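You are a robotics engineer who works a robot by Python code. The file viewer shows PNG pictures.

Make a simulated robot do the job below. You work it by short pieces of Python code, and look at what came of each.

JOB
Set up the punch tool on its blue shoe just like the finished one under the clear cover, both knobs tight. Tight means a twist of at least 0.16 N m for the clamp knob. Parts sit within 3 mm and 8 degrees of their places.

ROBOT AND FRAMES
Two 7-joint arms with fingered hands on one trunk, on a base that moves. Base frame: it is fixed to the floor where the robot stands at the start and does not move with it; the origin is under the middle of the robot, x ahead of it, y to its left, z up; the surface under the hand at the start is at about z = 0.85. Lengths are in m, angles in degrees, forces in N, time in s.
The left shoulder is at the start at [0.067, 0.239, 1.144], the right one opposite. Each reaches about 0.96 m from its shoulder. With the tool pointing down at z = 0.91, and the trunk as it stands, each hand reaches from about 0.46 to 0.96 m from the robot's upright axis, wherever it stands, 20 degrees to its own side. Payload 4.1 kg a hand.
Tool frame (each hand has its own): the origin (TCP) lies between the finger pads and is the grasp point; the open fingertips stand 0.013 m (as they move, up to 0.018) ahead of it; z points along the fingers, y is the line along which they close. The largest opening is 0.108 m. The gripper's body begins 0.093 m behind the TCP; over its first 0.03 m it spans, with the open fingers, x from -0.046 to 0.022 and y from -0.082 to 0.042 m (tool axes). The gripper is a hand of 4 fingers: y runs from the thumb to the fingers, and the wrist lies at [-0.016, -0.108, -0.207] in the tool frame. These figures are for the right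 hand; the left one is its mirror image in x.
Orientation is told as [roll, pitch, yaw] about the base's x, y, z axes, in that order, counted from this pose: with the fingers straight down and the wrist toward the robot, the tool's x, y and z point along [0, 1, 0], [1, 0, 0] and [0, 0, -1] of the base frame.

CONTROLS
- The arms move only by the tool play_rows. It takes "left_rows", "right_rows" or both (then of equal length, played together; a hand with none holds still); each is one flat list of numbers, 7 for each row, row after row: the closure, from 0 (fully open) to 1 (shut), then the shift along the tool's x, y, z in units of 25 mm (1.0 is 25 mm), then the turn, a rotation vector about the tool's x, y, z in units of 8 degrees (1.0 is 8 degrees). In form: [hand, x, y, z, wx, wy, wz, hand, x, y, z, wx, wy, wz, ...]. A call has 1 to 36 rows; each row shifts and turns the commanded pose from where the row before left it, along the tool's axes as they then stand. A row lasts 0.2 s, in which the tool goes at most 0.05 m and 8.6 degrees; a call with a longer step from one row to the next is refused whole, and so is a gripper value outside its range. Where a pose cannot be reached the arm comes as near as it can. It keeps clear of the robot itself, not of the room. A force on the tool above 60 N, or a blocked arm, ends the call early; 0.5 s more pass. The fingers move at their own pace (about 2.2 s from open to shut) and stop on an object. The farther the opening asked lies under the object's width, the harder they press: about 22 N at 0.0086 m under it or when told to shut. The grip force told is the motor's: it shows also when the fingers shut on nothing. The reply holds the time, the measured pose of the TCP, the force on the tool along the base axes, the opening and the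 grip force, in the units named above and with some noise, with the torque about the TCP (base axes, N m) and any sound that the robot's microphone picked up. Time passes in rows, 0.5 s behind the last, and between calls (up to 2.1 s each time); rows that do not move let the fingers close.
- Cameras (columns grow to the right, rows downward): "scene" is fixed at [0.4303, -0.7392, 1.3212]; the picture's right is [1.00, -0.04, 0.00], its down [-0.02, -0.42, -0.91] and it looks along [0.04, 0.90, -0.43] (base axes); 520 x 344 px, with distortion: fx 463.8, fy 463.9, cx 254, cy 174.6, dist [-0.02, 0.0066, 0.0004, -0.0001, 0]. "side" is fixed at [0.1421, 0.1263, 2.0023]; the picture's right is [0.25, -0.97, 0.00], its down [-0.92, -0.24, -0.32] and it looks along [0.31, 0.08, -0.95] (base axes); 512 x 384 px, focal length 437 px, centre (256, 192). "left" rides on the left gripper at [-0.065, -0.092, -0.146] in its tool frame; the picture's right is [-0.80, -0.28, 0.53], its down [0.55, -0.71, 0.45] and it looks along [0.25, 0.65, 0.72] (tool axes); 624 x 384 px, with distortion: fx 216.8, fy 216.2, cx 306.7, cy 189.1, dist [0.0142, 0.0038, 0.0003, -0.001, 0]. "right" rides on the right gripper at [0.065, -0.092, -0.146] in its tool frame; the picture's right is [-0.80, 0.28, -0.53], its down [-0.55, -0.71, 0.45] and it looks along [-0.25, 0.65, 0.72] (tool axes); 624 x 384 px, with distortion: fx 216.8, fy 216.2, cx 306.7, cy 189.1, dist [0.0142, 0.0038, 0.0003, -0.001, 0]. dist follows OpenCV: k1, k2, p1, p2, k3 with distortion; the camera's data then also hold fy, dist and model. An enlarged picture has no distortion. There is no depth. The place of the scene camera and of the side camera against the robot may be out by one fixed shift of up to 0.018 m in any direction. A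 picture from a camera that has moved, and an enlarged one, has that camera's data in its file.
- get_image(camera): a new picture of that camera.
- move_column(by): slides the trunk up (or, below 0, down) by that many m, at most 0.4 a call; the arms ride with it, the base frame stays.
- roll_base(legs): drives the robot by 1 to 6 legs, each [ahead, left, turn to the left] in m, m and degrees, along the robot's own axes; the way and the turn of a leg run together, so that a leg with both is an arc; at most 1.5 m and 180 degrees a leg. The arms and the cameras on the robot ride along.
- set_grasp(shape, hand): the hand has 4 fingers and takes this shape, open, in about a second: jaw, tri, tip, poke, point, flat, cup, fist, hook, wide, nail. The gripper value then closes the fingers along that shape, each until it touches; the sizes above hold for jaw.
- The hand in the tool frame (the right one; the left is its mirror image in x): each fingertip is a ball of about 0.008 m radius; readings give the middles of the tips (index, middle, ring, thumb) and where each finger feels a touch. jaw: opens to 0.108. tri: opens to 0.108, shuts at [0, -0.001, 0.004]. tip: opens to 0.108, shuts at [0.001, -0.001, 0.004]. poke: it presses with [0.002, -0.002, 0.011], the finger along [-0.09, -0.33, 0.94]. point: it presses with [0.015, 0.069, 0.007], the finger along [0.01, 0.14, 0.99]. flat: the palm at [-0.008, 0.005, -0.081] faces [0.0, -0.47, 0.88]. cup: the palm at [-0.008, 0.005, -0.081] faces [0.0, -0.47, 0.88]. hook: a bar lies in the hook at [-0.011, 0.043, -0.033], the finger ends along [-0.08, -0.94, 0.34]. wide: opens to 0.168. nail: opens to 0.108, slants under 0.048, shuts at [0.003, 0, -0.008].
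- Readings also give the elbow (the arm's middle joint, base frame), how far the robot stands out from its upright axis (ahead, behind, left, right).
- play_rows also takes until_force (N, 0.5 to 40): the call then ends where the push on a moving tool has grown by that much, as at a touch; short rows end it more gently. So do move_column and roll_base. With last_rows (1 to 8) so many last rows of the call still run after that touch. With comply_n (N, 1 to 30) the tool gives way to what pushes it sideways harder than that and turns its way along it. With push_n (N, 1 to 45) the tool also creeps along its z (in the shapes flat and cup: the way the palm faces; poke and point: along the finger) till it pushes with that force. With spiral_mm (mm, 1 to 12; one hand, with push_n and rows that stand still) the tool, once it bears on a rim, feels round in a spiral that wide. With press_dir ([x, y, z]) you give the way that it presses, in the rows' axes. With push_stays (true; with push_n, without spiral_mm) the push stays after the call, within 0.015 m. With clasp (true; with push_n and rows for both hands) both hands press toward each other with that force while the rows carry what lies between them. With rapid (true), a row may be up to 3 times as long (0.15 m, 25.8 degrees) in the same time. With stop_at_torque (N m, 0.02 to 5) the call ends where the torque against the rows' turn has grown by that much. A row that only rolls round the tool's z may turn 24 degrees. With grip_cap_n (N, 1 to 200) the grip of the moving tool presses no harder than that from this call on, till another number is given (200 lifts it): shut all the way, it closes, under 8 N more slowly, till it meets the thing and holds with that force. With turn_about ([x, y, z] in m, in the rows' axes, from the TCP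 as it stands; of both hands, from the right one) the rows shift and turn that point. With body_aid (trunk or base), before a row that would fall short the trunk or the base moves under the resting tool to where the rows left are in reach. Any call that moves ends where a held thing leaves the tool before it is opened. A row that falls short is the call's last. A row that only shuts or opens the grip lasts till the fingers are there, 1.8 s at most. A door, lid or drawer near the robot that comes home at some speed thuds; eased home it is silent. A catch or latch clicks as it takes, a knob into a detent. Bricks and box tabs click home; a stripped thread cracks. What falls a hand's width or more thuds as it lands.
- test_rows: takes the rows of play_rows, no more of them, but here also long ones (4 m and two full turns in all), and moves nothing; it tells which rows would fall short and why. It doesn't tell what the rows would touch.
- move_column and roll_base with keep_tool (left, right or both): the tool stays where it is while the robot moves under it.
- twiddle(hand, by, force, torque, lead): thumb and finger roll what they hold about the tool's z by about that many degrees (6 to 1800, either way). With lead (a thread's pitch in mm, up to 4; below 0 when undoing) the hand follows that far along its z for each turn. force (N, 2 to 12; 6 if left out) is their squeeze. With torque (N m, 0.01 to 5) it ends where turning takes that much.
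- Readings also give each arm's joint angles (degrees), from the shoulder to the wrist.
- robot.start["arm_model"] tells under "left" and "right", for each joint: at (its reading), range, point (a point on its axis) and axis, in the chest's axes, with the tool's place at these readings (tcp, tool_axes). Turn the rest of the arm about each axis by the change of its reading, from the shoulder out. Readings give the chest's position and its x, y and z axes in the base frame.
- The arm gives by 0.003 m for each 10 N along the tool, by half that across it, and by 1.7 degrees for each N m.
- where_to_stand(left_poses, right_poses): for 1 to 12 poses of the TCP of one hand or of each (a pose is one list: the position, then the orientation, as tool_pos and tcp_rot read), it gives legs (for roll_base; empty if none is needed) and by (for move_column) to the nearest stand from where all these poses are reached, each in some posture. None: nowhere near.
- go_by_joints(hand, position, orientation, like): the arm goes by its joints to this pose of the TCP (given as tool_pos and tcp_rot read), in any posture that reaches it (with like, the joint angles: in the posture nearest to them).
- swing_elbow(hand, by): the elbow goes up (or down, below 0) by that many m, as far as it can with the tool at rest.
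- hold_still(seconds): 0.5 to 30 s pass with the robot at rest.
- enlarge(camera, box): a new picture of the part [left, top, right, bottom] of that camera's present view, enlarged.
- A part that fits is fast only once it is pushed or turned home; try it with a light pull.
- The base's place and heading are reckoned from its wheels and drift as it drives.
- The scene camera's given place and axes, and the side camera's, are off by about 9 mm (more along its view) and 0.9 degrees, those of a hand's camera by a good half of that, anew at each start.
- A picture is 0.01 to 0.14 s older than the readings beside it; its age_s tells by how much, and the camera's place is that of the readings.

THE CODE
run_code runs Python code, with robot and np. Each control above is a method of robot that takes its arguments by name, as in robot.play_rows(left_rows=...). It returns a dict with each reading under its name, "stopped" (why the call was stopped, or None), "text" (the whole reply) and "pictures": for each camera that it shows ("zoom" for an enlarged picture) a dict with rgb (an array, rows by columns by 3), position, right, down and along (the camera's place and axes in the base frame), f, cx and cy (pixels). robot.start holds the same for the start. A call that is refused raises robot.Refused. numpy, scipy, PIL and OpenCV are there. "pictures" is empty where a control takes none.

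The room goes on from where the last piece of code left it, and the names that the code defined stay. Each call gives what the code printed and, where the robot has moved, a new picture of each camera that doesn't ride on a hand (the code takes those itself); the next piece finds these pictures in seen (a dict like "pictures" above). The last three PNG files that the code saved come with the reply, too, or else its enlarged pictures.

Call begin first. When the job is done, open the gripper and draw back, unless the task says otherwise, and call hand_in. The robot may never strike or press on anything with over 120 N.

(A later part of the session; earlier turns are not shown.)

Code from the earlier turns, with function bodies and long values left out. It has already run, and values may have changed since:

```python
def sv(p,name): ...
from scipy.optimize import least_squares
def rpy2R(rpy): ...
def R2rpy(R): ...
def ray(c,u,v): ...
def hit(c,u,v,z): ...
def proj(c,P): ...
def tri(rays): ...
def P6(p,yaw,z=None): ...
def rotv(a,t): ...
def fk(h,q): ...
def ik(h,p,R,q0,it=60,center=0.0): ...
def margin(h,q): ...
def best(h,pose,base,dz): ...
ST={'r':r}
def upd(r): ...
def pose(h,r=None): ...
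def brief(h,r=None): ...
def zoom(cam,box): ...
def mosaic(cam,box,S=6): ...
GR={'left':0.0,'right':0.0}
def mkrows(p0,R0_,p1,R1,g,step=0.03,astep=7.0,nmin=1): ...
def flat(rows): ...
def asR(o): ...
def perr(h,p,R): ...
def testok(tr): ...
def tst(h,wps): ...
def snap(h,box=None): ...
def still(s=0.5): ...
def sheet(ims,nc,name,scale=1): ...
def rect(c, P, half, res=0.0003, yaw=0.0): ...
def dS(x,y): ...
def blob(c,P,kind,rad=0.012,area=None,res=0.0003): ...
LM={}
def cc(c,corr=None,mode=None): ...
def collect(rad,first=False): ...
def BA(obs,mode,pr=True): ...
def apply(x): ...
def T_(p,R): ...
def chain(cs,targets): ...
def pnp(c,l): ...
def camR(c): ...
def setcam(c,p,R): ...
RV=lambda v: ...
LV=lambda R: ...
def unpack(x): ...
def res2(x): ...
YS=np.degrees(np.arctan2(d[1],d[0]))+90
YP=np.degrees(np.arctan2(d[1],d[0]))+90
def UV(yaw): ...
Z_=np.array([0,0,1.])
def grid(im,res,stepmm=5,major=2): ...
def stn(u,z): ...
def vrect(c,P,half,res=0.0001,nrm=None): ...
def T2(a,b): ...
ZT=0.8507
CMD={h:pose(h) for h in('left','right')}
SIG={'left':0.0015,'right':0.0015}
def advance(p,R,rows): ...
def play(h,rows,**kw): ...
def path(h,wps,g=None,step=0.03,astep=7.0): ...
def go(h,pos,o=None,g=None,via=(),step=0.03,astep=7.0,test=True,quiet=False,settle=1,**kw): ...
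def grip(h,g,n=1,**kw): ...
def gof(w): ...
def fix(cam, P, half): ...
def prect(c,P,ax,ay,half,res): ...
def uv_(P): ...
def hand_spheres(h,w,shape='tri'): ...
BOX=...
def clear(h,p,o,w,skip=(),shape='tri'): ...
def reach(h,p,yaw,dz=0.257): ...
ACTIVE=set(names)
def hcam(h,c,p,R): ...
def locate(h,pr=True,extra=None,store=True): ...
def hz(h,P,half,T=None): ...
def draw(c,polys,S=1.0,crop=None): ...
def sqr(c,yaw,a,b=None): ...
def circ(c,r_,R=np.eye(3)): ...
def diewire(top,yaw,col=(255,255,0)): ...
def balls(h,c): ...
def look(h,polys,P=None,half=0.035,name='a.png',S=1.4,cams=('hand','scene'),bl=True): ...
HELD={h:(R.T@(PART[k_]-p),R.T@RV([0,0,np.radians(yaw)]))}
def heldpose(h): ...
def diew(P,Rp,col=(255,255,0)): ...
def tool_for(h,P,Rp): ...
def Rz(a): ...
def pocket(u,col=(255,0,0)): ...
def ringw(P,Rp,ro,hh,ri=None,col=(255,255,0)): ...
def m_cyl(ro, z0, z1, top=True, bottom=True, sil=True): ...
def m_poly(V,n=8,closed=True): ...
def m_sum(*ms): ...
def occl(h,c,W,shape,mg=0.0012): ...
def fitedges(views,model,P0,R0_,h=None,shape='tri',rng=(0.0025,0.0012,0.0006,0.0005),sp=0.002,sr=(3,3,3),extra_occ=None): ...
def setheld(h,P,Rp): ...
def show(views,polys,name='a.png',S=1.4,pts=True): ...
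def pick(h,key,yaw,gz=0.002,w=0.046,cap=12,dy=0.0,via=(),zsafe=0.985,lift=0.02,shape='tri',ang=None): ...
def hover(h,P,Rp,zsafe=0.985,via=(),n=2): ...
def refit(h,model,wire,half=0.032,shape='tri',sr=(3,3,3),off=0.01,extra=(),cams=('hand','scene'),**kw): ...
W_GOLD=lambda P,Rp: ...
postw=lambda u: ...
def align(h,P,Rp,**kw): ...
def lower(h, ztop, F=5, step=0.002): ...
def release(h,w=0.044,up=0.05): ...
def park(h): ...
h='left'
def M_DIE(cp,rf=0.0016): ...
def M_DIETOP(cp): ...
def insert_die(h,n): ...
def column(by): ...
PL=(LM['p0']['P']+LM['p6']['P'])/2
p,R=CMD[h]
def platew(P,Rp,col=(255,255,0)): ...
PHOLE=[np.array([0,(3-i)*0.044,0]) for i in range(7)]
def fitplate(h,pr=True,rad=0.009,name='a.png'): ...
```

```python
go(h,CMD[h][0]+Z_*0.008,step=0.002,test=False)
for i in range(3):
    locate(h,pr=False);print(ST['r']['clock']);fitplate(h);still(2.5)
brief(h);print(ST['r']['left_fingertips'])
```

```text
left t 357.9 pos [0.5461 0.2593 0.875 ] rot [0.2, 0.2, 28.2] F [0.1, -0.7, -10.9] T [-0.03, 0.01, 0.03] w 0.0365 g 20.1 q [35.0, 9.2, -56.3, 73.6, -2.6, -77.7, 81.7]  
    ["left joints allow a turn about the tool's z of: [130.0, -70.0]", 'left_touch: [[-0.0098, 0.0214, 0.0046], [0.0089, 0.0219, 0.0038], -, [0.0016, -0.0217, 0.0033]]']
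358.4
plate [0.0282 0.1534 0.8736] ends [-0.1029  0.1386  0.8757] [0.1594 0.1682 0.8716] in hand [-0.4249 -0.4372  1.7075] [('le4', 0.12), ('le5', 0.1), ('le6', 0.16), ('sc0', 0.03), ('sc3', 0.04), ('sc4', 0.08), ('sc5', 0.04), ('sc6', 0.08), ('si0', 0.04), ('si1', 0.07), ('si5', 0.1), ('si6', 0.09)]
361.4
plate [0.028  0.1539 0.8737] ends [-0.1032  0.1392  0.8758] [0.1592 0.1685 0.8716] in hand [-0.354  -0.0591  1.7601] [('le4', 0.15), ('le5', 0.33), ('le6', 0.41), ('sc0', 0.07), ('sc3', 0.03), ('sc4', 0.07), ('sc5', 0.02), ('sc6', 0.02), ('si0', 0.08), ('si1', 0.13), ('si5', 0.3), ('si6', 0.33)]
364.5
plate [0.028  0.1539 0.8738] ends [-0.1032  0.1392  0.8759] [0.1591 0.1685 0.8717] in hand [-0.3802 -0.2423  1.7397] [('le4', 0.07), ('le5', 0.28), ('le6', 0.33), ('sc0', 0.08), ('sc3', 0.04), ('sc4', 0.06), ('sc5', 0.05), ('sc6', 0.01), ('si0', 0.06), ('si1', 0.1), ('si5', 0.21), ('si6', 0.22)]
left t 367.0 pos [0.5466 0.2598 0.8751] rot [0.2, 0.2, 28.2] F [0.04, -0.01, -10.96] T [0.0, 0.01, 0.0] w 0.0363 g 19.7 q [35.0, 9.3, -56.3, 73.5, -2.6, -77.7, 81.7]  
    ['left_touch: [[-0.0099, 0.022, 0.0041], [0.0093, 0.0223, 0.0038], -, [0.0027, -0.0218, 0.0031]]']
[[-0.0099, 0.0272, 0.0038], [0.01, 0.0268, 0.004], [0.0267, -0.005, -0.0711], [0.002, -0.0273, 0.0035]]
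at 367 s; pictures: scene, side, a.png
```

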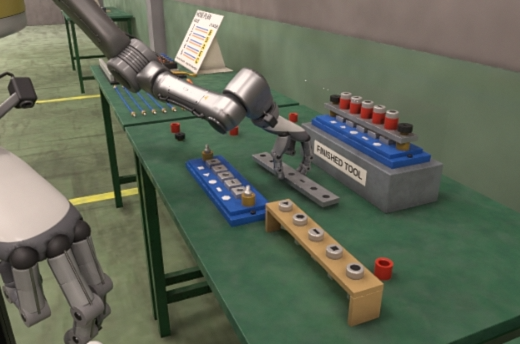

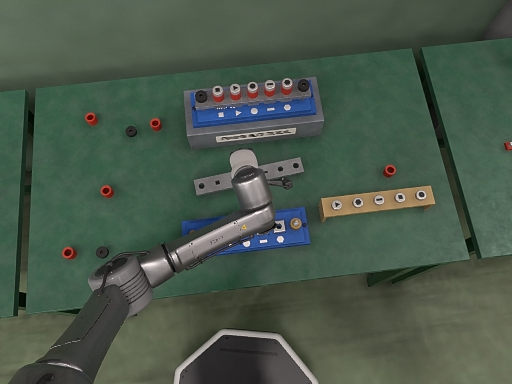

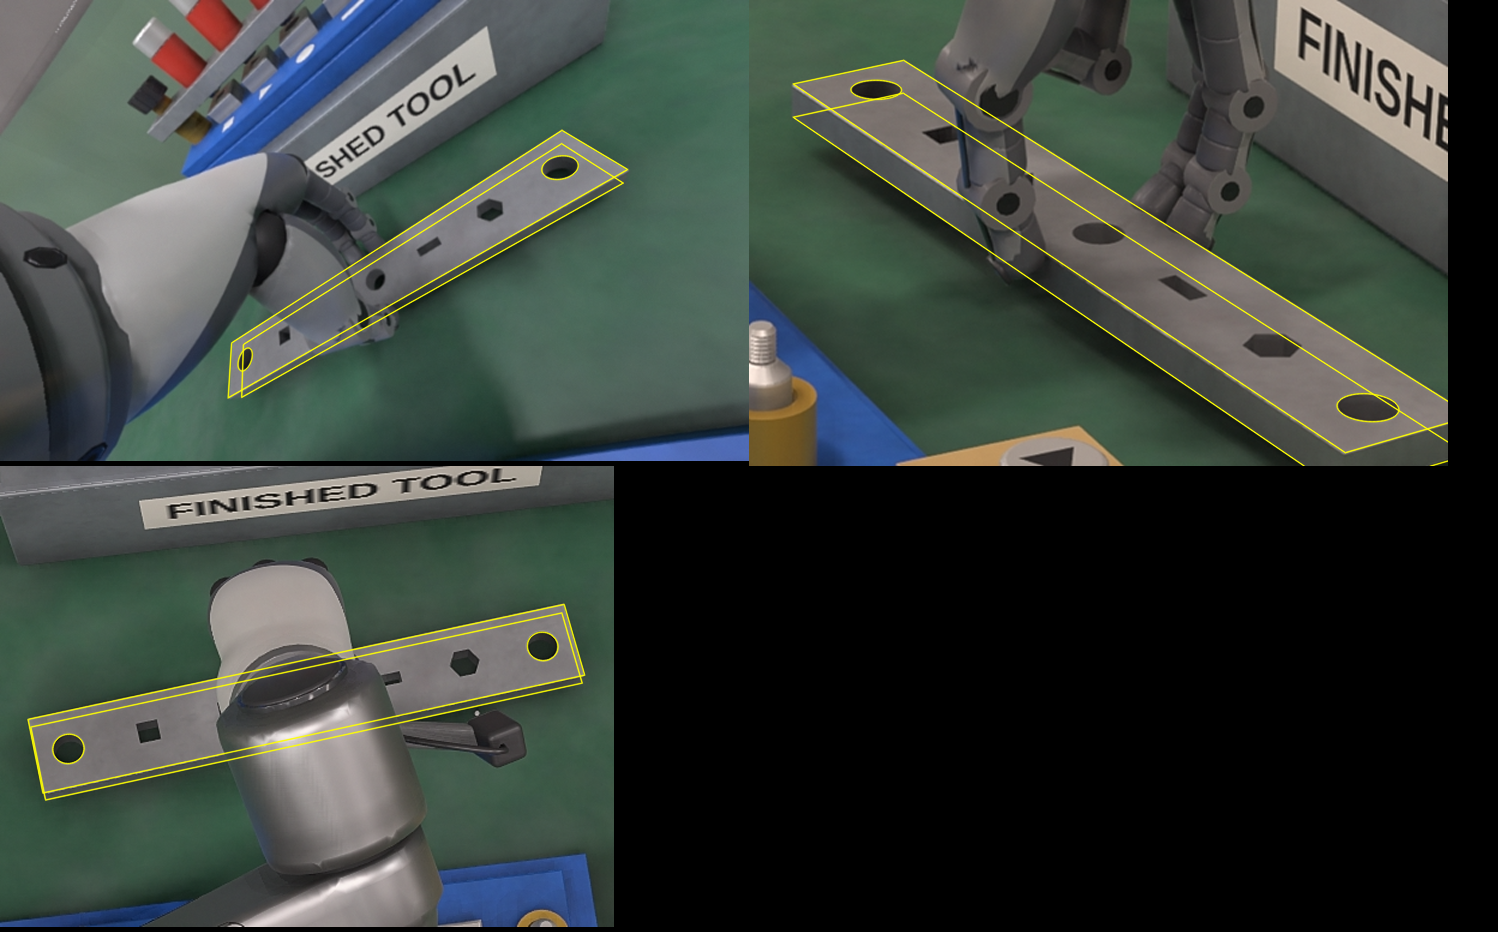

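```python
ph,Rh=tool_for(h,stn(0,0.936),Rz(YS));p,R=CMD[h]
go(h,ph,Rh,via=[([p[0],p[1],0.945],None),([ph[0],ph[1],0.945],Rh)],step=0.006,astep=1)
still(1.5);locate(h);fitplate(h);brief(h)
```

```text
left t 376.4 pos [0.3925 0.2299 0.9418] rot [-0.6, 0.0, 21.6] F [-0.3, -0.8, -11.4] T [0.0, -0.04, 0.02] w 0.036 g 19.9 q [21.7, 15.6, -61.4, 109.6, -10.3, -97.1, 77.9]  
    ["left joints allow a turn about the tool's z of: [340.0, -40.0]", 'left_touch: [[-0.0103, 0.0222, 0.0052], [0.0091, 0.0219, 0.0039], -, [0.0024, -0.0214, 0.0031]]']
locate left [0.393  0.2299 0.9419] [-0.54  0.02 21.61] vs cmd mm [0.14 0.22 4.12] {'k0': 0.05, 's0': 0.17, 's1': 0.09, 's2': 0.02, 's3': 0.09, 's4': 0.14}
plate [0.0002 0.     0.9392] ends [-0.1318  0.0022  0.9414] [ 0.1321 -0.0021  0.9369] in hand [-0.6832 -0.4065  2.6845] [('le3', 0.22), ('le4', 0.08), ('le5', 0.11), ('le6', 0.08), ('sc3', 0.08), ('sc4', 0.1), ('sc5', 0.09), ('sc6', 0.06), ('si1', 0.09), ('si4', 0.12)]
left t 378.4 pos [0.3926 0.23   0.9417] rot [-0.6, 0.0, 21.6] F [0.15, 0.58, -11.33] T [0.0, 0.0, 0.02] w 0.0358 g 20.3 q [21.7, 15.6, -61.4, 109.6, -10.3, -97.1, 77.9]  
    ['left_touch: [[-0.0097, 0.0221, 0.0056], [0.0085, 0.0218, 0.0036], -, [0.0016, -0.0215, 0.0028]]']
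at 378 s; pictures: scene, side, a.png
```

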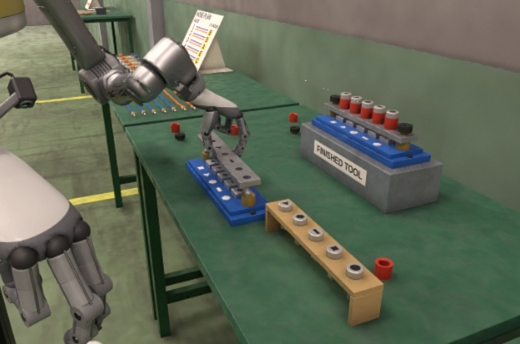

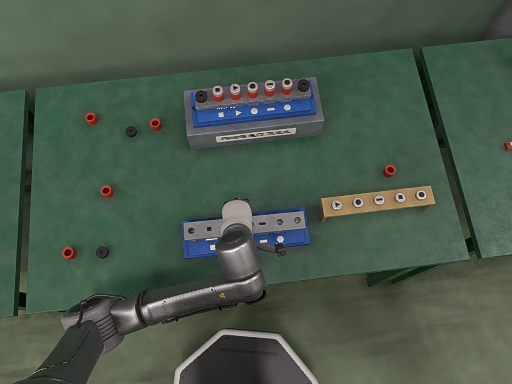

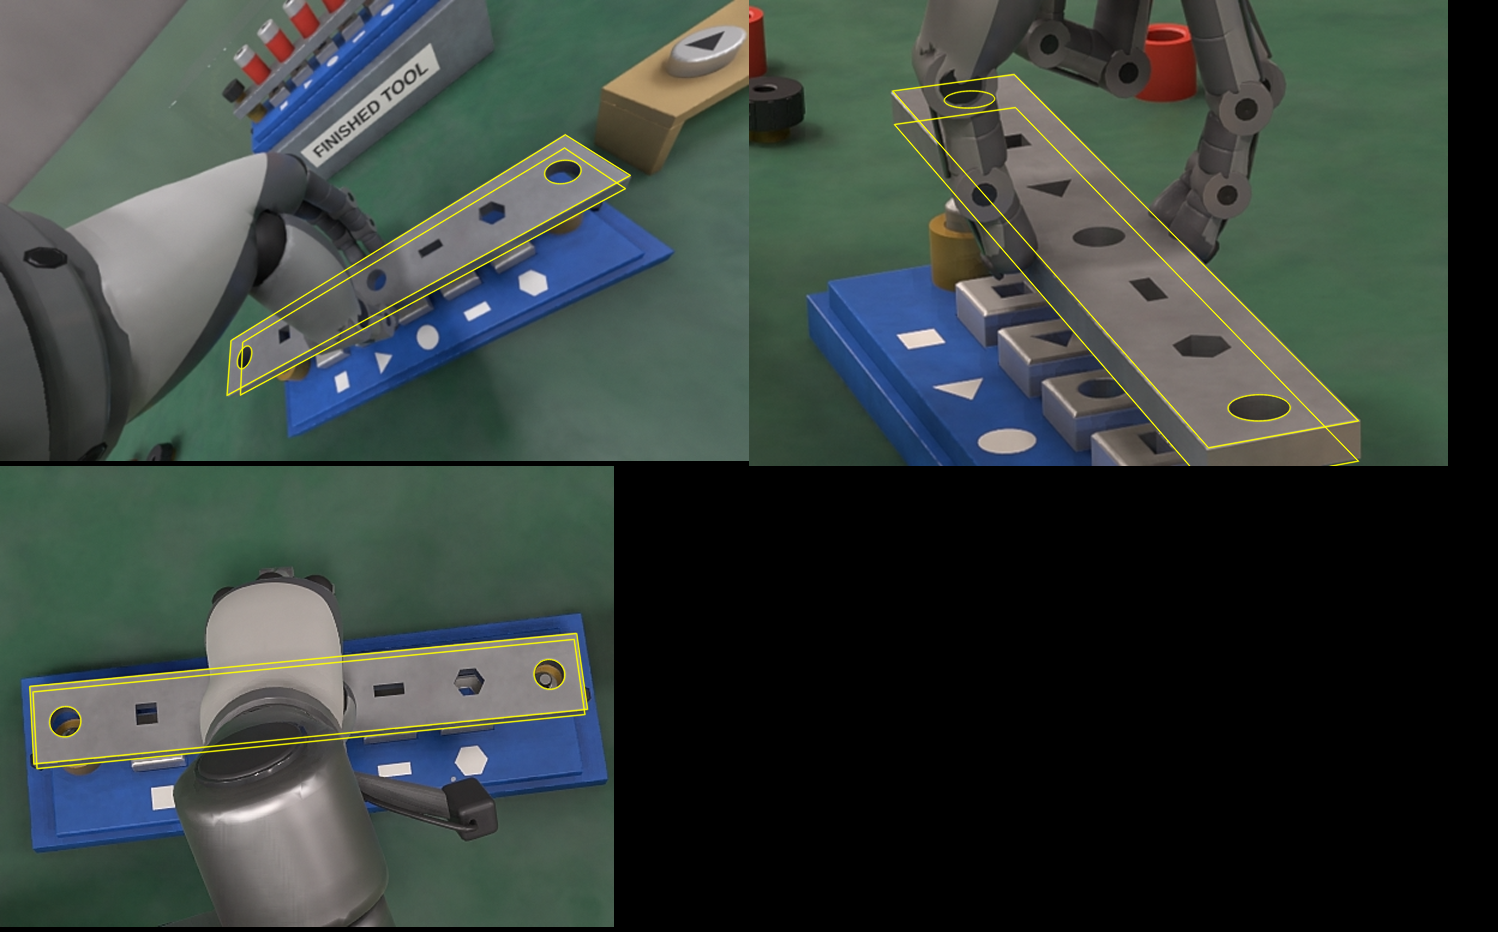

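```python
align(h,stn(0,0.933),Rz(YS))
r=lower(h,0.921,F=4,step=0.002)
locate(h);fitplate(h);brief(h)
```

```text
left t 381.4 pos [0.3928 0.2313 0.9222] rot [-1.5, 0.1, 22.6] F [-0.1, -1.1, -10.9] T [-0.03, 0.01, -0.04] w 0.0358 g 21.0 q [20.6, 16.0, -62.0, 107.5, -11.0, -94.1, 80.1]  
    ["left joints allow a turn about the tool's z of: [110.0, -40.0]", 'left_touch: [[-0.0108, 0.0209, 0.005], [0.0083, 0.0224, 0.0041], -, [0.0023, -0.0218, 0.0036]]']
part top z 0.921 asked 0.921
locate left [0.3924 0.2302 0.9233] [-1.43  0.21 22.57] vs cmd mm [-0.46  0.16 -0.35] {'f0': 0.1, 'f1': 0.09, 'f3': 0.06, 's0': 0.15, 's1': 0.05, 's2': 0.03, 's3': 0.09, 's4': 0.12}
plate [-0.0003 -0.0005  0.9205] ends [-0.1323 -0.0004  0.9209] [ 0.1317 -0.0006  0.92  ] in hand [-0.6957 -0.5506  2.8695] [('le3', 0.17), ('le4', 0.03), ('sc3', 0.04), ('sc4', 0.04), ('sc5', 0.03), ('si4', 0.1)]
left t 381.9 pos [0.3927 0.2313 0.9222] rot [-1.5, 0.1, 22.6] F [0.05, -0.16, -11.15] T [-0.01, 0.02, 0.02] w 0.0358 g 20.2 q [20.6, 16.0, -62.0, 107.5, -11.0, -94.1, 80.1]  
    ['left_touch: [[-0.0099, 0.0219, 0.0054], [0.0087, 0.0216, 0.0043], -, [0.002, -0.0217, 0.0035]]']
at 382 s; pictures: scene, side, a.png
```

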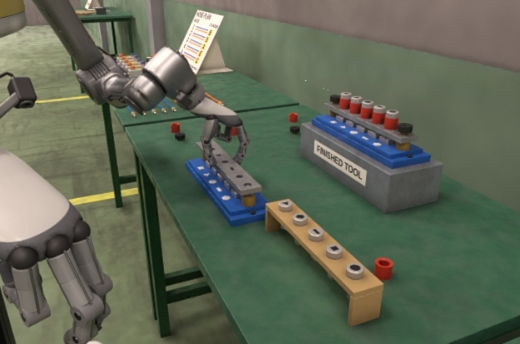

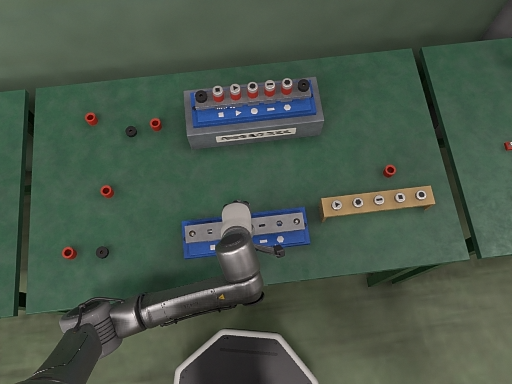

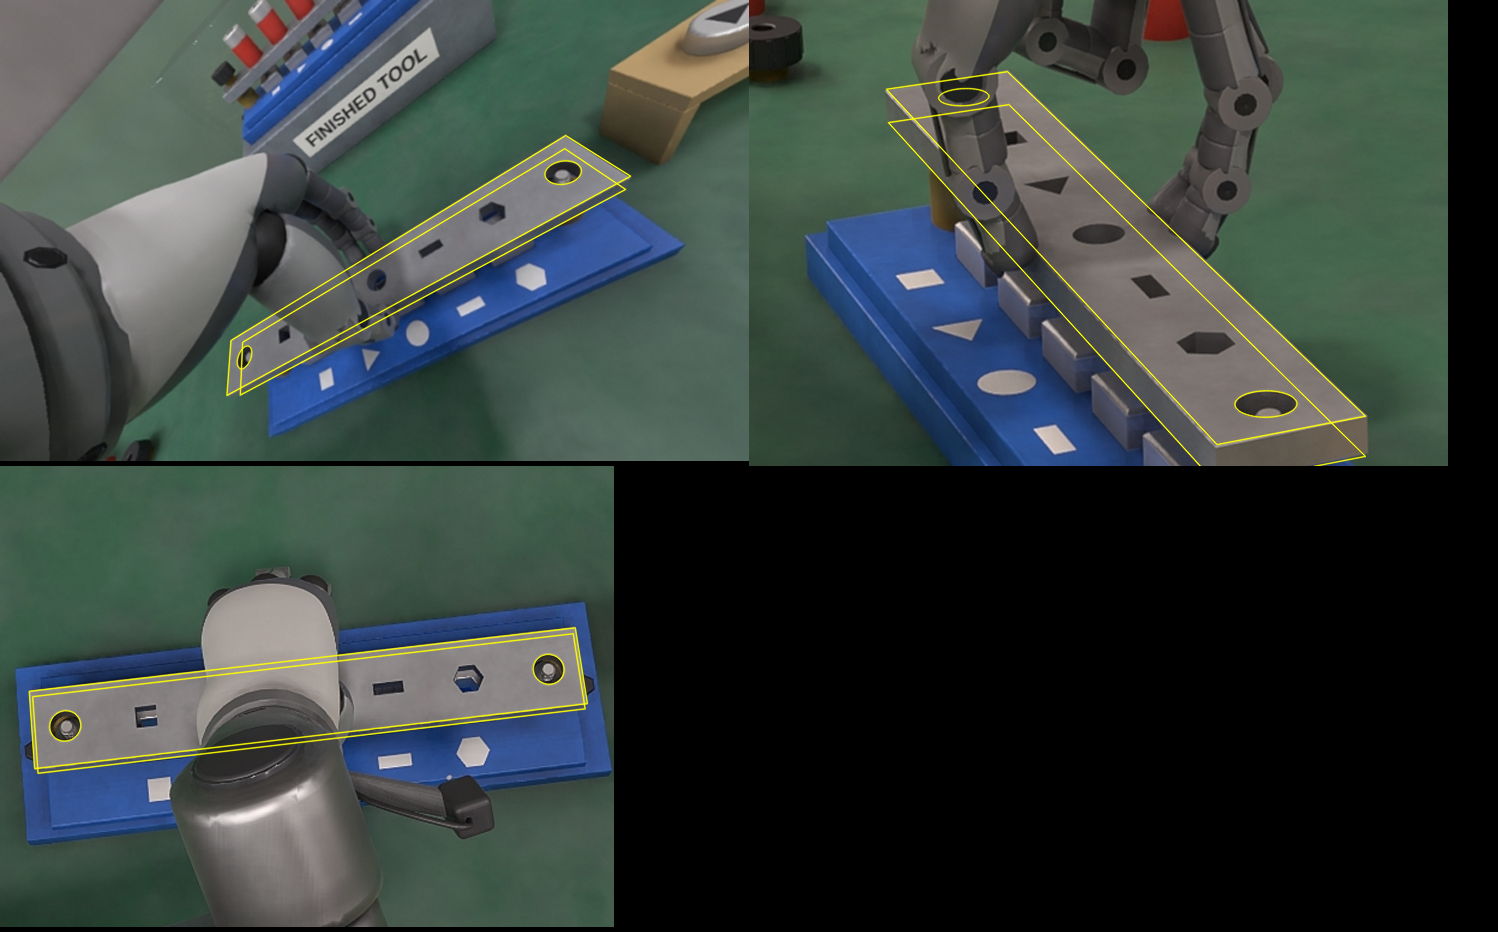

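```python
align(h,stn(0,0.919),Rz(YS))
r=lower(h,0.9087-0.0045,F=12,step=0.001)
SIG[h]=0.003;locate(h);P,Rp=fitplate(h);brief(h)
```

```text
left t 384.9 pos [0.3953 0.2299 0.9177] rot [-2.1, 0.4, 22.7] F [2.7, 1.1, -7.7] T [-0.04, -0.09, 0.13] w 0.0289 g 19.6 q [20.3, 15.9, -61.7, 106.6, -11.0, -92.8, 80.4] STOP: stopped in row 8 (left hand): the force on the tool changed by as much as was asked; the commanded pose now lies on the row's line, as far along as the tool got
    ["left joints allow a turn about the tool's z of: [110.0, -50.0]", "stopped in row 8 (left hand): the force on the tool changed by as much as was asked; the commanded pose now lies on the row's line, as far along as the tool got", 'left_touch: [[-0.009, 0.0192, 0.0054], [0.0088, 0.0187, 0.0047], -, [0.0067, -0.0239, 0.0122]]']
part top z 0.9149 asked 0.9042
locate left [0.3948 0.2299 0.9178] [-1.95  0.35 22.74] vs cmd mm [ 1.78 -0.29  0.08] {'f0': 0.05, 'f1': 0.21, 'f3': 0.12, 's0': 0.14, 's1': 0.07, 's2': 0.05, 's3': 0.14, 's4': 0.1}
plate [ 0.0003 -0.0016  0.911 ] ends [-0.1317 -0.0019  0.9108] [ 0.1323 -0.0013  0.9111] in hand [ 0.1826 -3.6731  6.8351] [('le4', 0.15), ('le5', 0.18), ('sc3', 0.04), ('sc4', 0.04), ('sc5', 0.15)]
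left t 385.4 pos [0.3952 0.2299 0.9177] rot [-2.0, 0.2, 22.8] F [2.87, 0.29, -7.22] T [-0.08, -0.08, 0.06] w 0.0288 g 20.0 q [20.3, 15.9, -61.7, 106.6, -11.0, -92.8, 80.4]  
    ['left_touch: [[-0.009, 0.0191, 0.0054], [0.0085, 0.0192, 0.005], -, [0.0069, -0.0239, 0.0125]]']
at 385 s; pictures: scene, side, a.png
```

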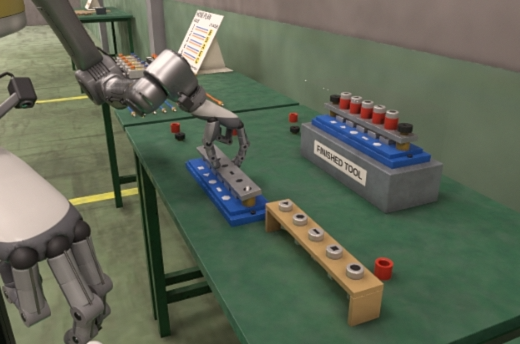

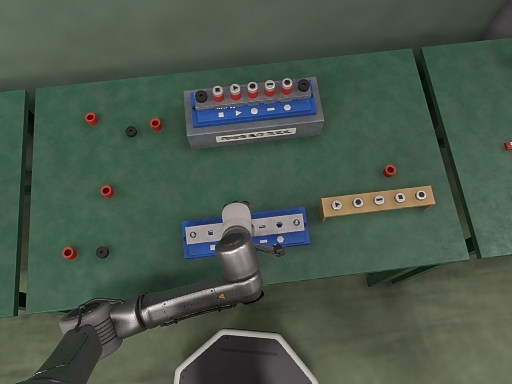

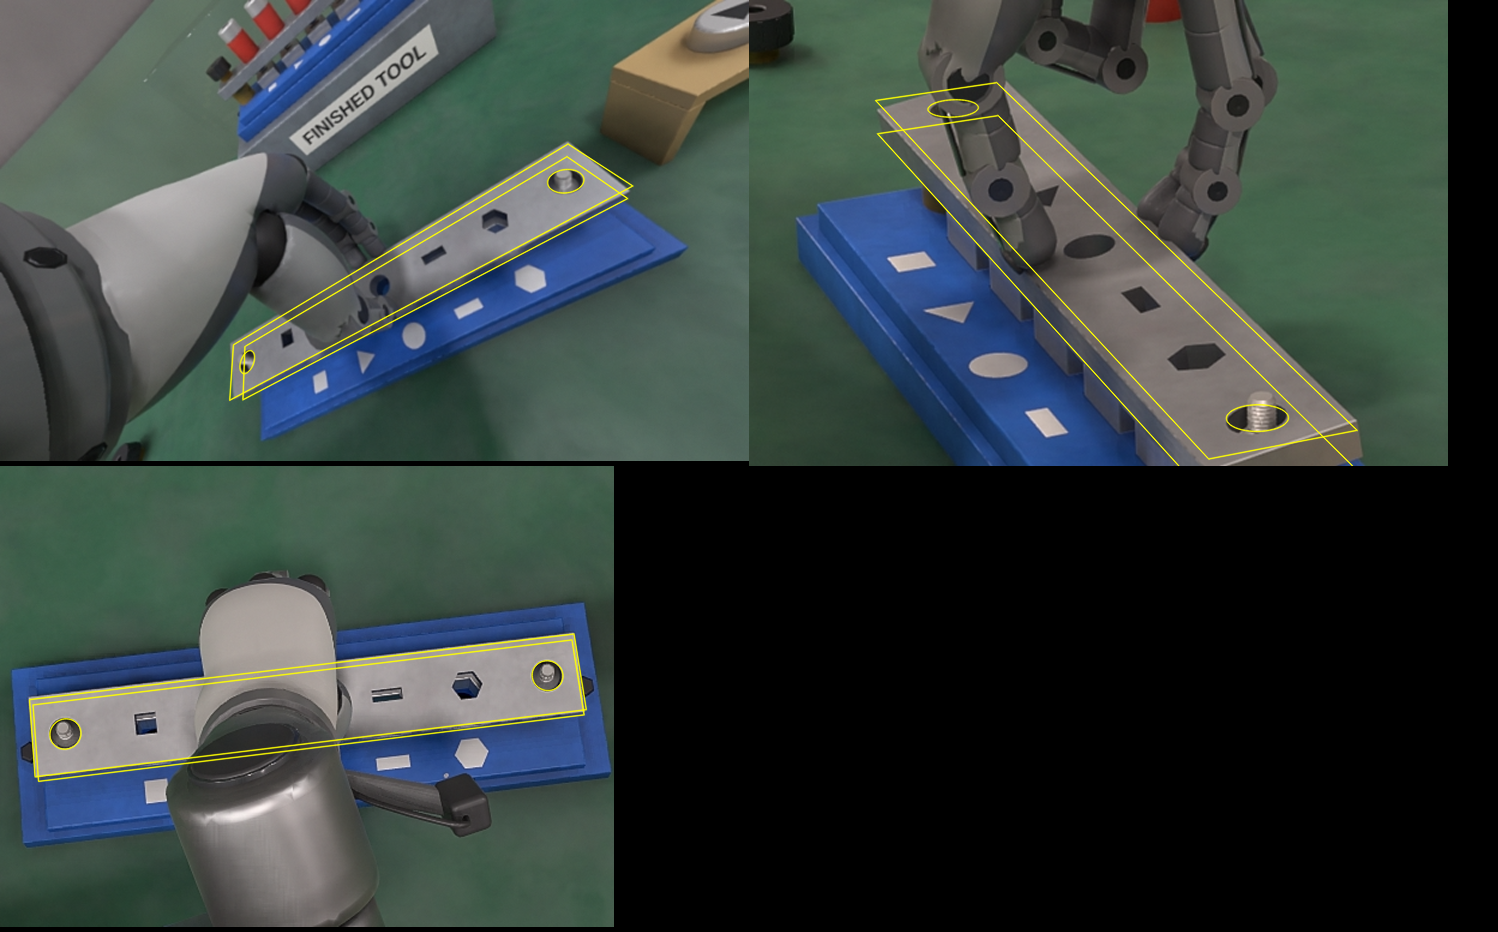

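```python
p,R=CMD[h];r=go(h,p-Z_*0.002,step=0.0005,test=False,until_force=7)
grip(h,gof(0.058),2);brief(h)
p,R=CMD[h];go(h,p+Z_*0.05,step=0.008,quiet=True,test=False,until_force=6);SIG[h]=0.003;locate(h)
ZP=0.9087
look(h,platew(stn(0,ZP),Rz(YS)),P=stn(0.06,ZP),half=0.06,bl=False)
```

```text
left t 387.1 pos [0.395  0.2298 0.9176] rot [-2.0, 0.1, 22.9] F [3.8, 1.4, -3.5] T [0.02, -0.02, 0.03] w 0.029 g 20.0 q [20.2, 15.8, -61.8, 106.5, -11.2, -92.8, 80.5]  
    ["left joints allow a turn about the tool's z of: [110.0, -50.0]", 'left_touch: [[-0.0081, 0.0192, 0.0051], [0.0092, 0.0193, 0.0041], -, [0.007, -0.0251, 0.0116]]']
left t 389.3 pos [0.3948 0.2294 0.918 ] rot [-1.9, 0.4, 22.7] F [0.17, 0.54, -1.02] T [-0.01, -0.01, 0.03] w 0.0579 g 0.0 q [20.3, 15.7, -61.6, 106.4, -11.0, -92.8, 80.2]  
    ["left joints allow a turn about the tool's z of: [110.0, -40.0]"]
locate left [0.3933 0.2295 0.965 ] [-1.95  0.4  22.72] vs cmd mm [-1.51 -0.35 -0.79] {'f0': 0.13, 'f1': 0.06, 'f3': 0.08, 'k0': 0.03, 's0': 0.14, 's1': 0.13, 's2': 0.08, 's3': 0.1, 's4': 0.1}
at 392 s; pictures: scene, side, a.png
```

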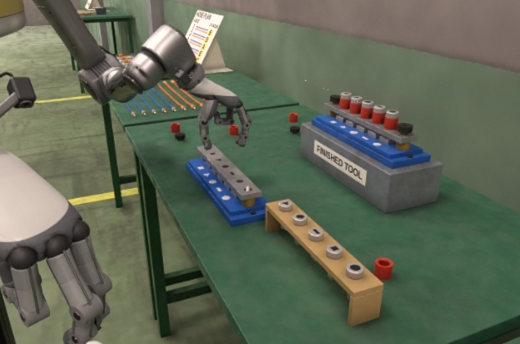

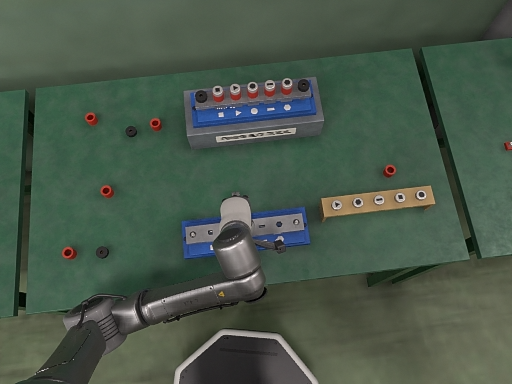

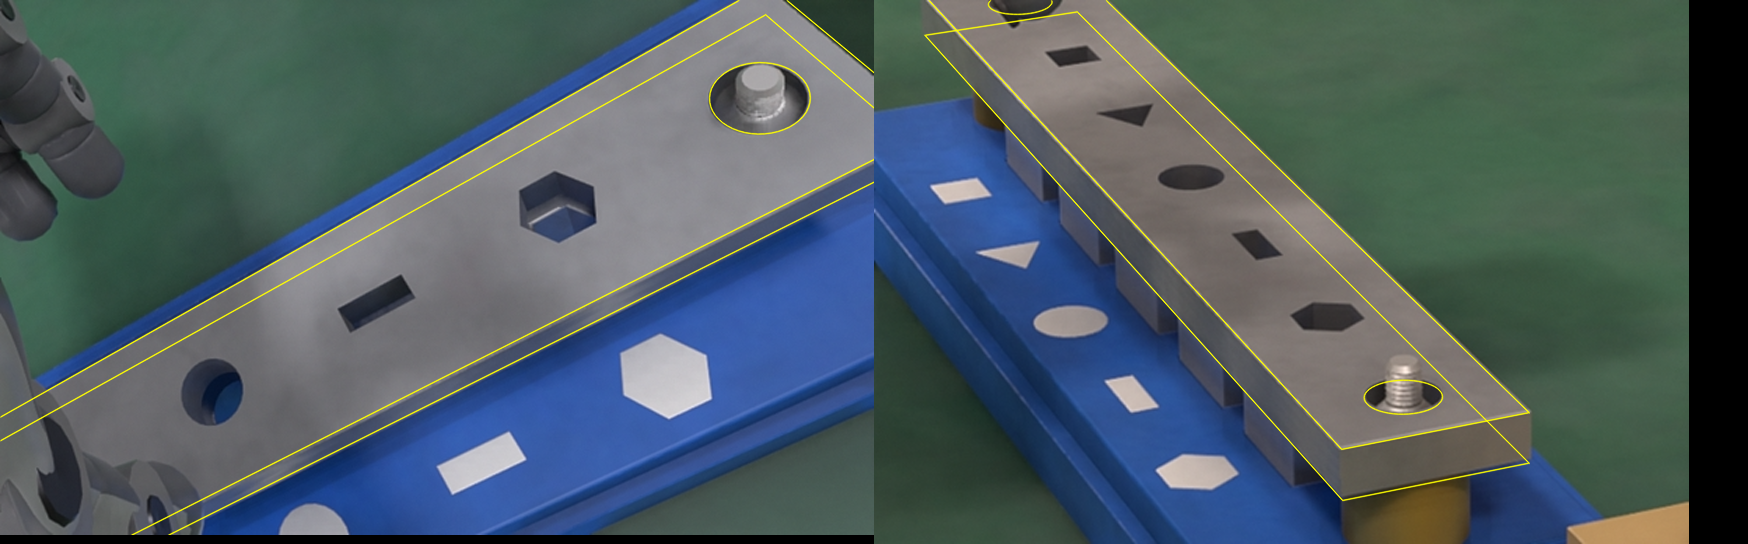

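```python
del BOX['plate0'];BOX['plate']=(-0.15,0.15,-0.0215,0.0215,ZP)
pick(h,'knobA',30,cap=10,zsafe=0.96,gz=0.002,dy=0.0003,ang=YS+8.5)
# plate holes as landmarks, measured while the hand is away
def platemarks(idx=range(1,6)):
    cs=fix('scene',stn(0,ZP),0.07);cd=[fix('side',stn(u,ZP),0.07) for u in(-0.05,0.05)]
    for i in idx:
        W=stn((i-3)*0.044,ZP+0.0001);b1=blob(cs,W,'d',0.003,LM['p%d'%i]['area']);b2=blob(cd[0 if i<=3 else 1],W,'d',0.003,LM['p%d'%i]['area'])
        print(i,None if b1 is None else uv_(b1[1]),None if b2 is None else uv_(b2[1]))
platemarks()
M_KNOB=m_sum(m_cyl(0.015,0,-0.012),m_cyl(0.0045,0,-0.001,bottom=False,sil=False))
W_KNOB=lambda P,Rp:ringw(P,Rp,0.015,0.012,0.0045)+[(circ(P-Rp[:,2]*0.019,0.009,Rp),(255,255,0))]
thr=lambda u:[(circ(stn(u,0.9167),0.004),(255,0,0)),(circ(stn(u,ZP),0.0084),(255,0,0))]
hover(h,stn(-0.132,0.9167+0.019+0.005),Rz(YS),zsafe=0.96)
refit(h,M_KNOB,W_KNOB,sr=(3,3,0.01),extra=thr(-0.132))
```

```text
clear [('table', 4.8), ('red4', 39.3), ('red3', 88.6)]
locate left [0.2474 0.5758 0.8976] [ 0.14 -0.1  29.83] vs cmd mm [-0.02  0.15 -0.08] {}
locate left [0.2473 0.5757 0.8673] [-0.16  0.15 30.13] vs cmd mm [-0.13 -0.02 -0.44] {}
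left t 401.0 pos [0.2475 0.5757 0.8666] rot [-0.2, 0.2, 30.2] F [0.02, 0.13, 0.02] T [0.01, 0.0, -0.02] w 0.0244 g 10.1 q [-11.6, 51.9, -36.3, 116.3, -5.3, -59.8, 77.2]  
    ["left joints allow a turn about the tool's z of: [340.0, -120.0]", 'left_touch: [[-0.0069, 0.0132, 0.0038], [0.006, 0.0112, 0.0044], -, [0.0011, -0.0152, 0.0028]]']
left t 402.5 pos [0.2482 0.5762 0.8866] rot [-0.2, 0.2, 30.2] F [-0.2, 0.8, 0.5] T [-0.02, -0.05, -0.07] w 0.0221 g 10.3 q [-11.5, 53.8, -36.0, 119.5, -3.8, -62.0, 77.4]  
    ["left joints allow a turn about the tool's z of: [340.0, -110.0]", 'left_touch: [[-0.0075, 0.012, 0.004], [0.0067, 0.0116, 0.0031], -, [0.0012, -0.0155, 0.0038]]']
1 [-0.089   0.0002  0.9088] [-0.0885 -0.0004  0.9088]
2 [-0.0449  0.0003  0.9088] [-0.0444 -0.0002  0.9088]
3 [-0.0009  0.0002  0.9088] [-0.0004 -0.0006  0.9088]
4 [0.0432 0.0002 0.9088] None
5 [0.0872 0.0002 0.9088] [ 0.0876 -0.0004  0.9088]
locate left [0.3447 0.3518 0.9371] [-0.01  0.12 21.65] vs cmd mm [ 0.7  -0.15 -1.15] {'f0': 0.02, 's0': 0.05, 's1': 0.03, 's2': 0.07, 's3': 0.04}
fit: shift mm [ 1.44 -2.48  0.93] rot(u,v,z) [ 0.4  -0.85 -0.  ] n [97, 111] inl 117 med 0.18
part at [-0.1302 -0.0019  0.9405] tilt(u,v) [-0.7  -0.43] yaw-YS 0.02
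at 408 s; pictures: scene, side, a.png
```

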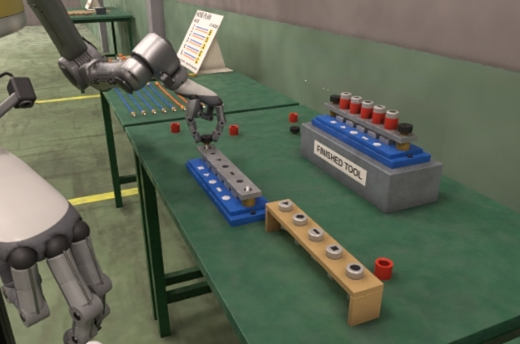

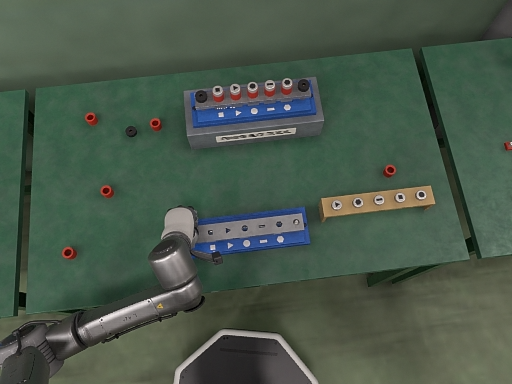

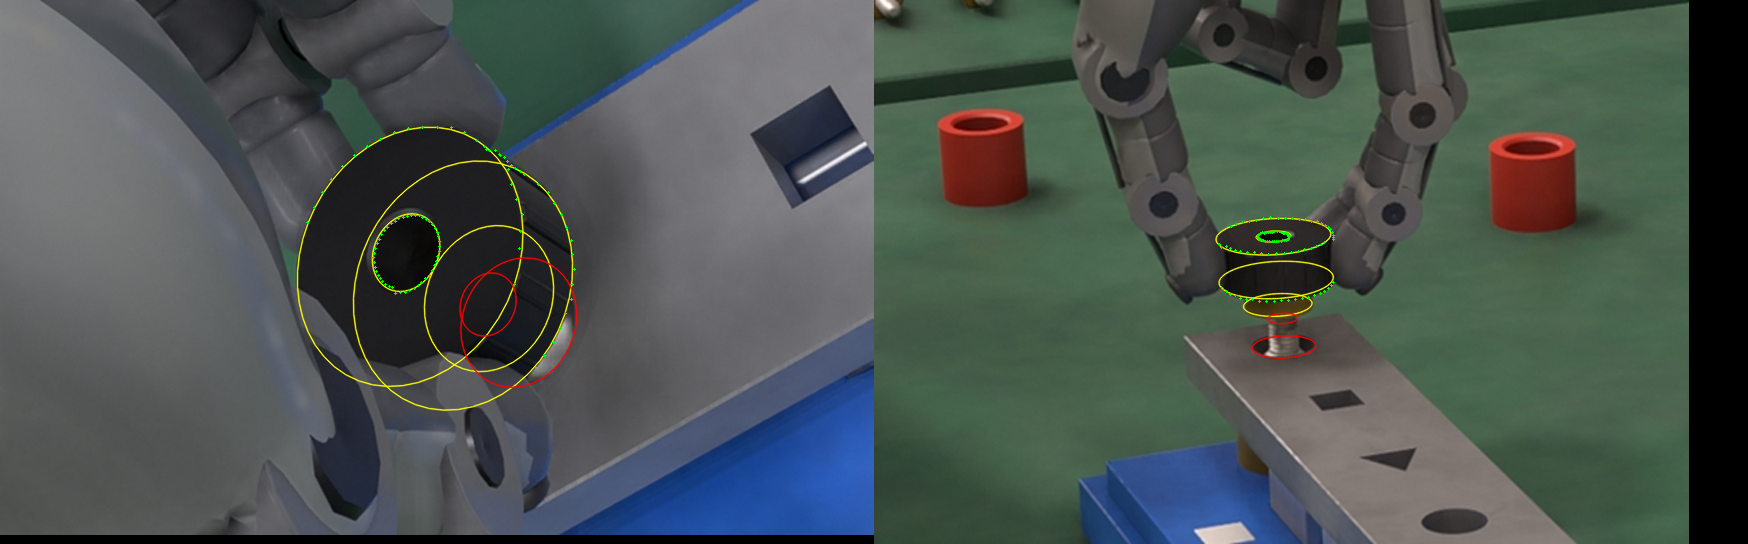

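```python
M_KNOB=m_sum(m_cyl(0.015,0,-0.013),m_cyl(0.0044,-0.0003,-0.001,bottom=False,sil=False))
W_KNOB=lambda P,Rp:ringw(P,Rp,0.015,0.013,0.0044)+[(circ(P-Rp[:,2]*0.020,0.009,Rp),(255,255,0))]
KY=YS+15
align(h,stn(-0.132,0.9167+0.020+0.003),Rz(KY));locate(h)
refit(h,M_KNOB,W_KNOB,sr=(2,2,0.01),extra=thr(-0.132))
align(h,stn(-0.132,0.9167+0.020+0.002),Rz(KY));locate(h)
refit(h,M_KNOB,W_KNOB,sr=(1,1,0.01),extra=thr(-0.132))
align(h,stn(-0.132,0.9167+0.020+0.001),Rz(KY))
r=lower(h,0.930,F=2.5,step=0.0006);locate(h)
refit(h,M_KNOB,W_KNOB,sr=(2,2,0.01),extra=thr(-0.132));brief(h)
```

```text
locate left [0.345  0.3549 0.9364] [ 0.47  0.25 36.66] vs cmd mm [-0.18  0.36  0.06] {'s0': 0.01, 's1': 0.04, 's2': 0.03}
fit: shift mm [0.12 0.01 0.3 ] rot(u,v,z) [-0.46 -0.32  0.  ] n [95, 114] inl 133 med 0.08
part at [-0.1323 -0.      0.9401] tilt(u,v) [-0.45  0.11] yaw-YS 15.03
locate left [0.345  0.3543 0.9348] [ 0.92 -0.08 36.65] vs cmd mm [-0.08 -0.32 -0.31] {'s0': 0.0, 's1': 0.04, 's2': 0.03}
fit: shift mm [ 0.31 -0.08 -0.01] rot(u,v,z) [-0.24  0.2   0.  ] n [97, 115] inl 133 med 0.09
part at [-0.1314 -0.0003  0.9384] tilt(u,v) [0.27 0.16] yaw-YS 15.02
left t 414.4 pos [0.3451 0.3547 0.9304] rot [1.0, -0.1, 36.6] F [-1.5, -1.6, 0.1] T [0.0, -0.02, 0.03] w 0.0222 g 10.5 q [11.5, 25.1, -53.5, 117.6, -13.4, -100.1, 81.9] STOP: stopped in row 6 (left hand): the force on the tool changed by as much as was asked; the commanded pose now lies on the row's line, as far along as the tool got
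    ["left joints allow a turn about the tool's z of: [340.0, -50.0]", "stopped in row 6 (left hand): the force on the tool changed by as much as was asked; the commanded pose now lies on the row's line, as far along as the tool got", 'left_touch: [[-0.0071, 0.0117, 0.004], [0.0052, 0.0123, 0.0035], -, [0.0013, -0.0158, 0.0031]]']
part top z 0.934 asked 0.93
locate left [0.3453 0.355  0.9321] [ 0.83 -0.08 36.63] vs cmd mm [0.18 0.11 1.71] {'s0': 0.05, 's1': 0.03, 's2': 0.05}
fit: shift mm [ 0.12 -0.31  0.22] rot(u,v,z) [-0.95 -1.9  -0.  ] n [100, 114] inl 129 med 0.16
part at [-0.1319 -0.0001  0.9359] tilt(u,v) [-1.71  1.08] yaw-YS 14.97
left t 414.9 pos [0.3451 0.3546 0.9307] rot [1.0, -0.1, 36.6] F [-0.33, -1.27, -0.43] T [0.03, 0.05, -0.03] w 0.0216 g 9.7 q [11.5, 25.1, -53.5, 117.6, -13.4, -100.1, 81.9]  
    ['left_touch: [[-0.0065, 0.0117, 0.0039], [0.0065, 0.0121, 0.0043], -, [0.001, -0.0167, 0.0035]]']
at 415 s; pictures: scene, side, a.png
```

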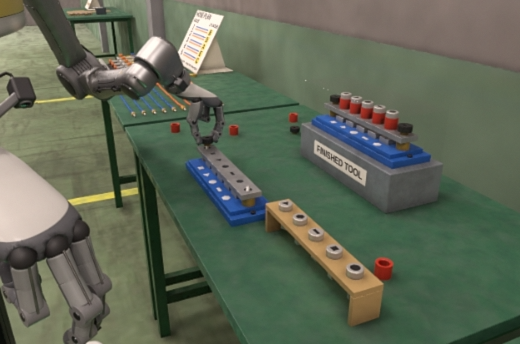

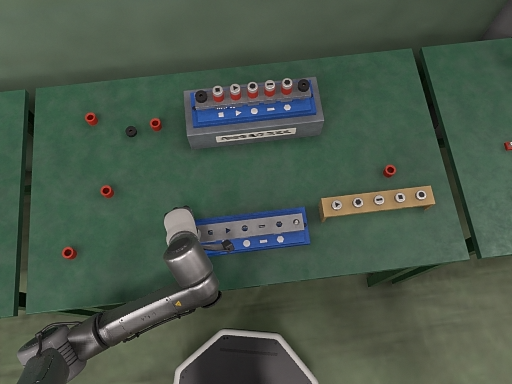

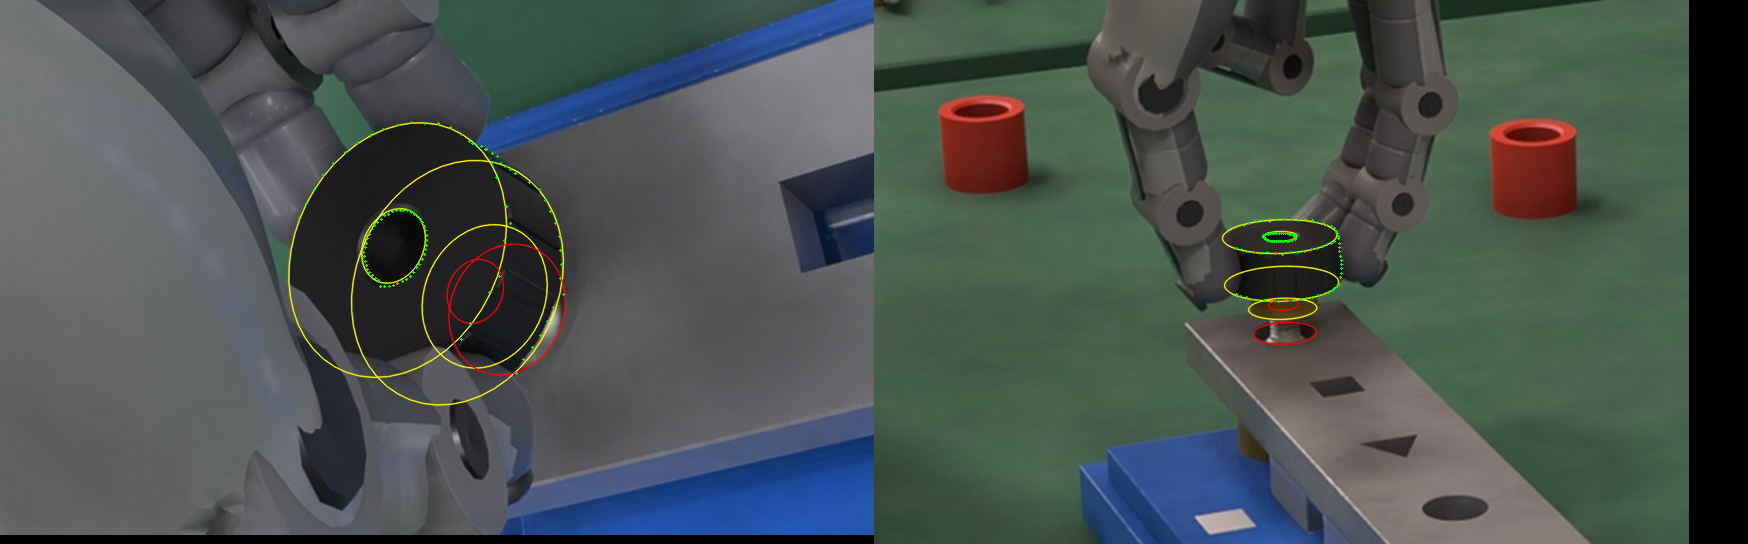

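```python
def turnrows(h,C,ang,g=None,dstep=6,dz=0.0):
    p,R=CMD[h];g=GR[h] if g is None else g;n=int(np.ceil(abs(ang)/dstep));rows=[];p0,R0__=p.copy(),R.copy()
    for i in range(1,n+1):
        Q=Rz(ang*i/n);pp=C+Q@(p0-C)+Z_*dz*i/n;RR=Q@R0__
        rows+=mkrows(p,R,pp,RR,g,0.03,8.5);p,R=pp,RR
    return rows,p,R
p,R=CMD[h]
r=play(h,[[1.0]+[0]*6]*5,push_n=3);brief(h);CMD[h]=(np.r_[p[:2],CMD[h][0][2]],R);SIG[h]=0.001
locate(h);refit(h,M_KNOB,W_KNOB,sr=(2,2,0.01),extra=thr(-0.132))
rows,p1,R1=turnrows(h,stn(-0.132,0.93),-110)
print(robot.test_rows(left_rows=flat(rows))['text'])
```

```text
left t 416.4 pos [0.3451 0.3537 0.9295] rot [0.9, -0.2, 36.6] F [-0.8, -1.86, 1.8] T [0.02, -0.01, 0.01] w 0.0227 g 10.4 q [11.4, 25.1, -53.5, 117.2, -13.6, -99.7, 82.0]  
    ["left joints allow a turn about the tool's z of: [340.0, -50.0]", 'left_touch: [[-0.007, 0.0124, 0.0037], [0.0061, 0.0116, 0.0041], -, [0.0007, -0.0169, 0.0034]]']
locate left [0.3455 0.3547 0.9302] [ 0.86 -0.17 36.64] vs cmd mm [ 0.26 -0.35  0.72] {'s0': 0.02, 's1': 0.07, 's2': 0.08}
fit: shift mm [ 0.03 -0.43  0.48] rot(u,v,z) [ 0.47  1.34 -0.  ] n [98, 115] inl 146 med 0.16
part at [-0.1315 -0.0004  0.9345] tilt(u,v) [-0.32  0.54] yaw-YS 15.0
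every row is in reach
left fingertips at the last pose, as now bent (base frame): [[0.341, 0.332, 0.924], [0.357, 0.339, 0.925], [0.368, 0.362, 1.0], [0.339, 0.373, 0.925]]
at 417 s; pictures: scene, side, a.png
```

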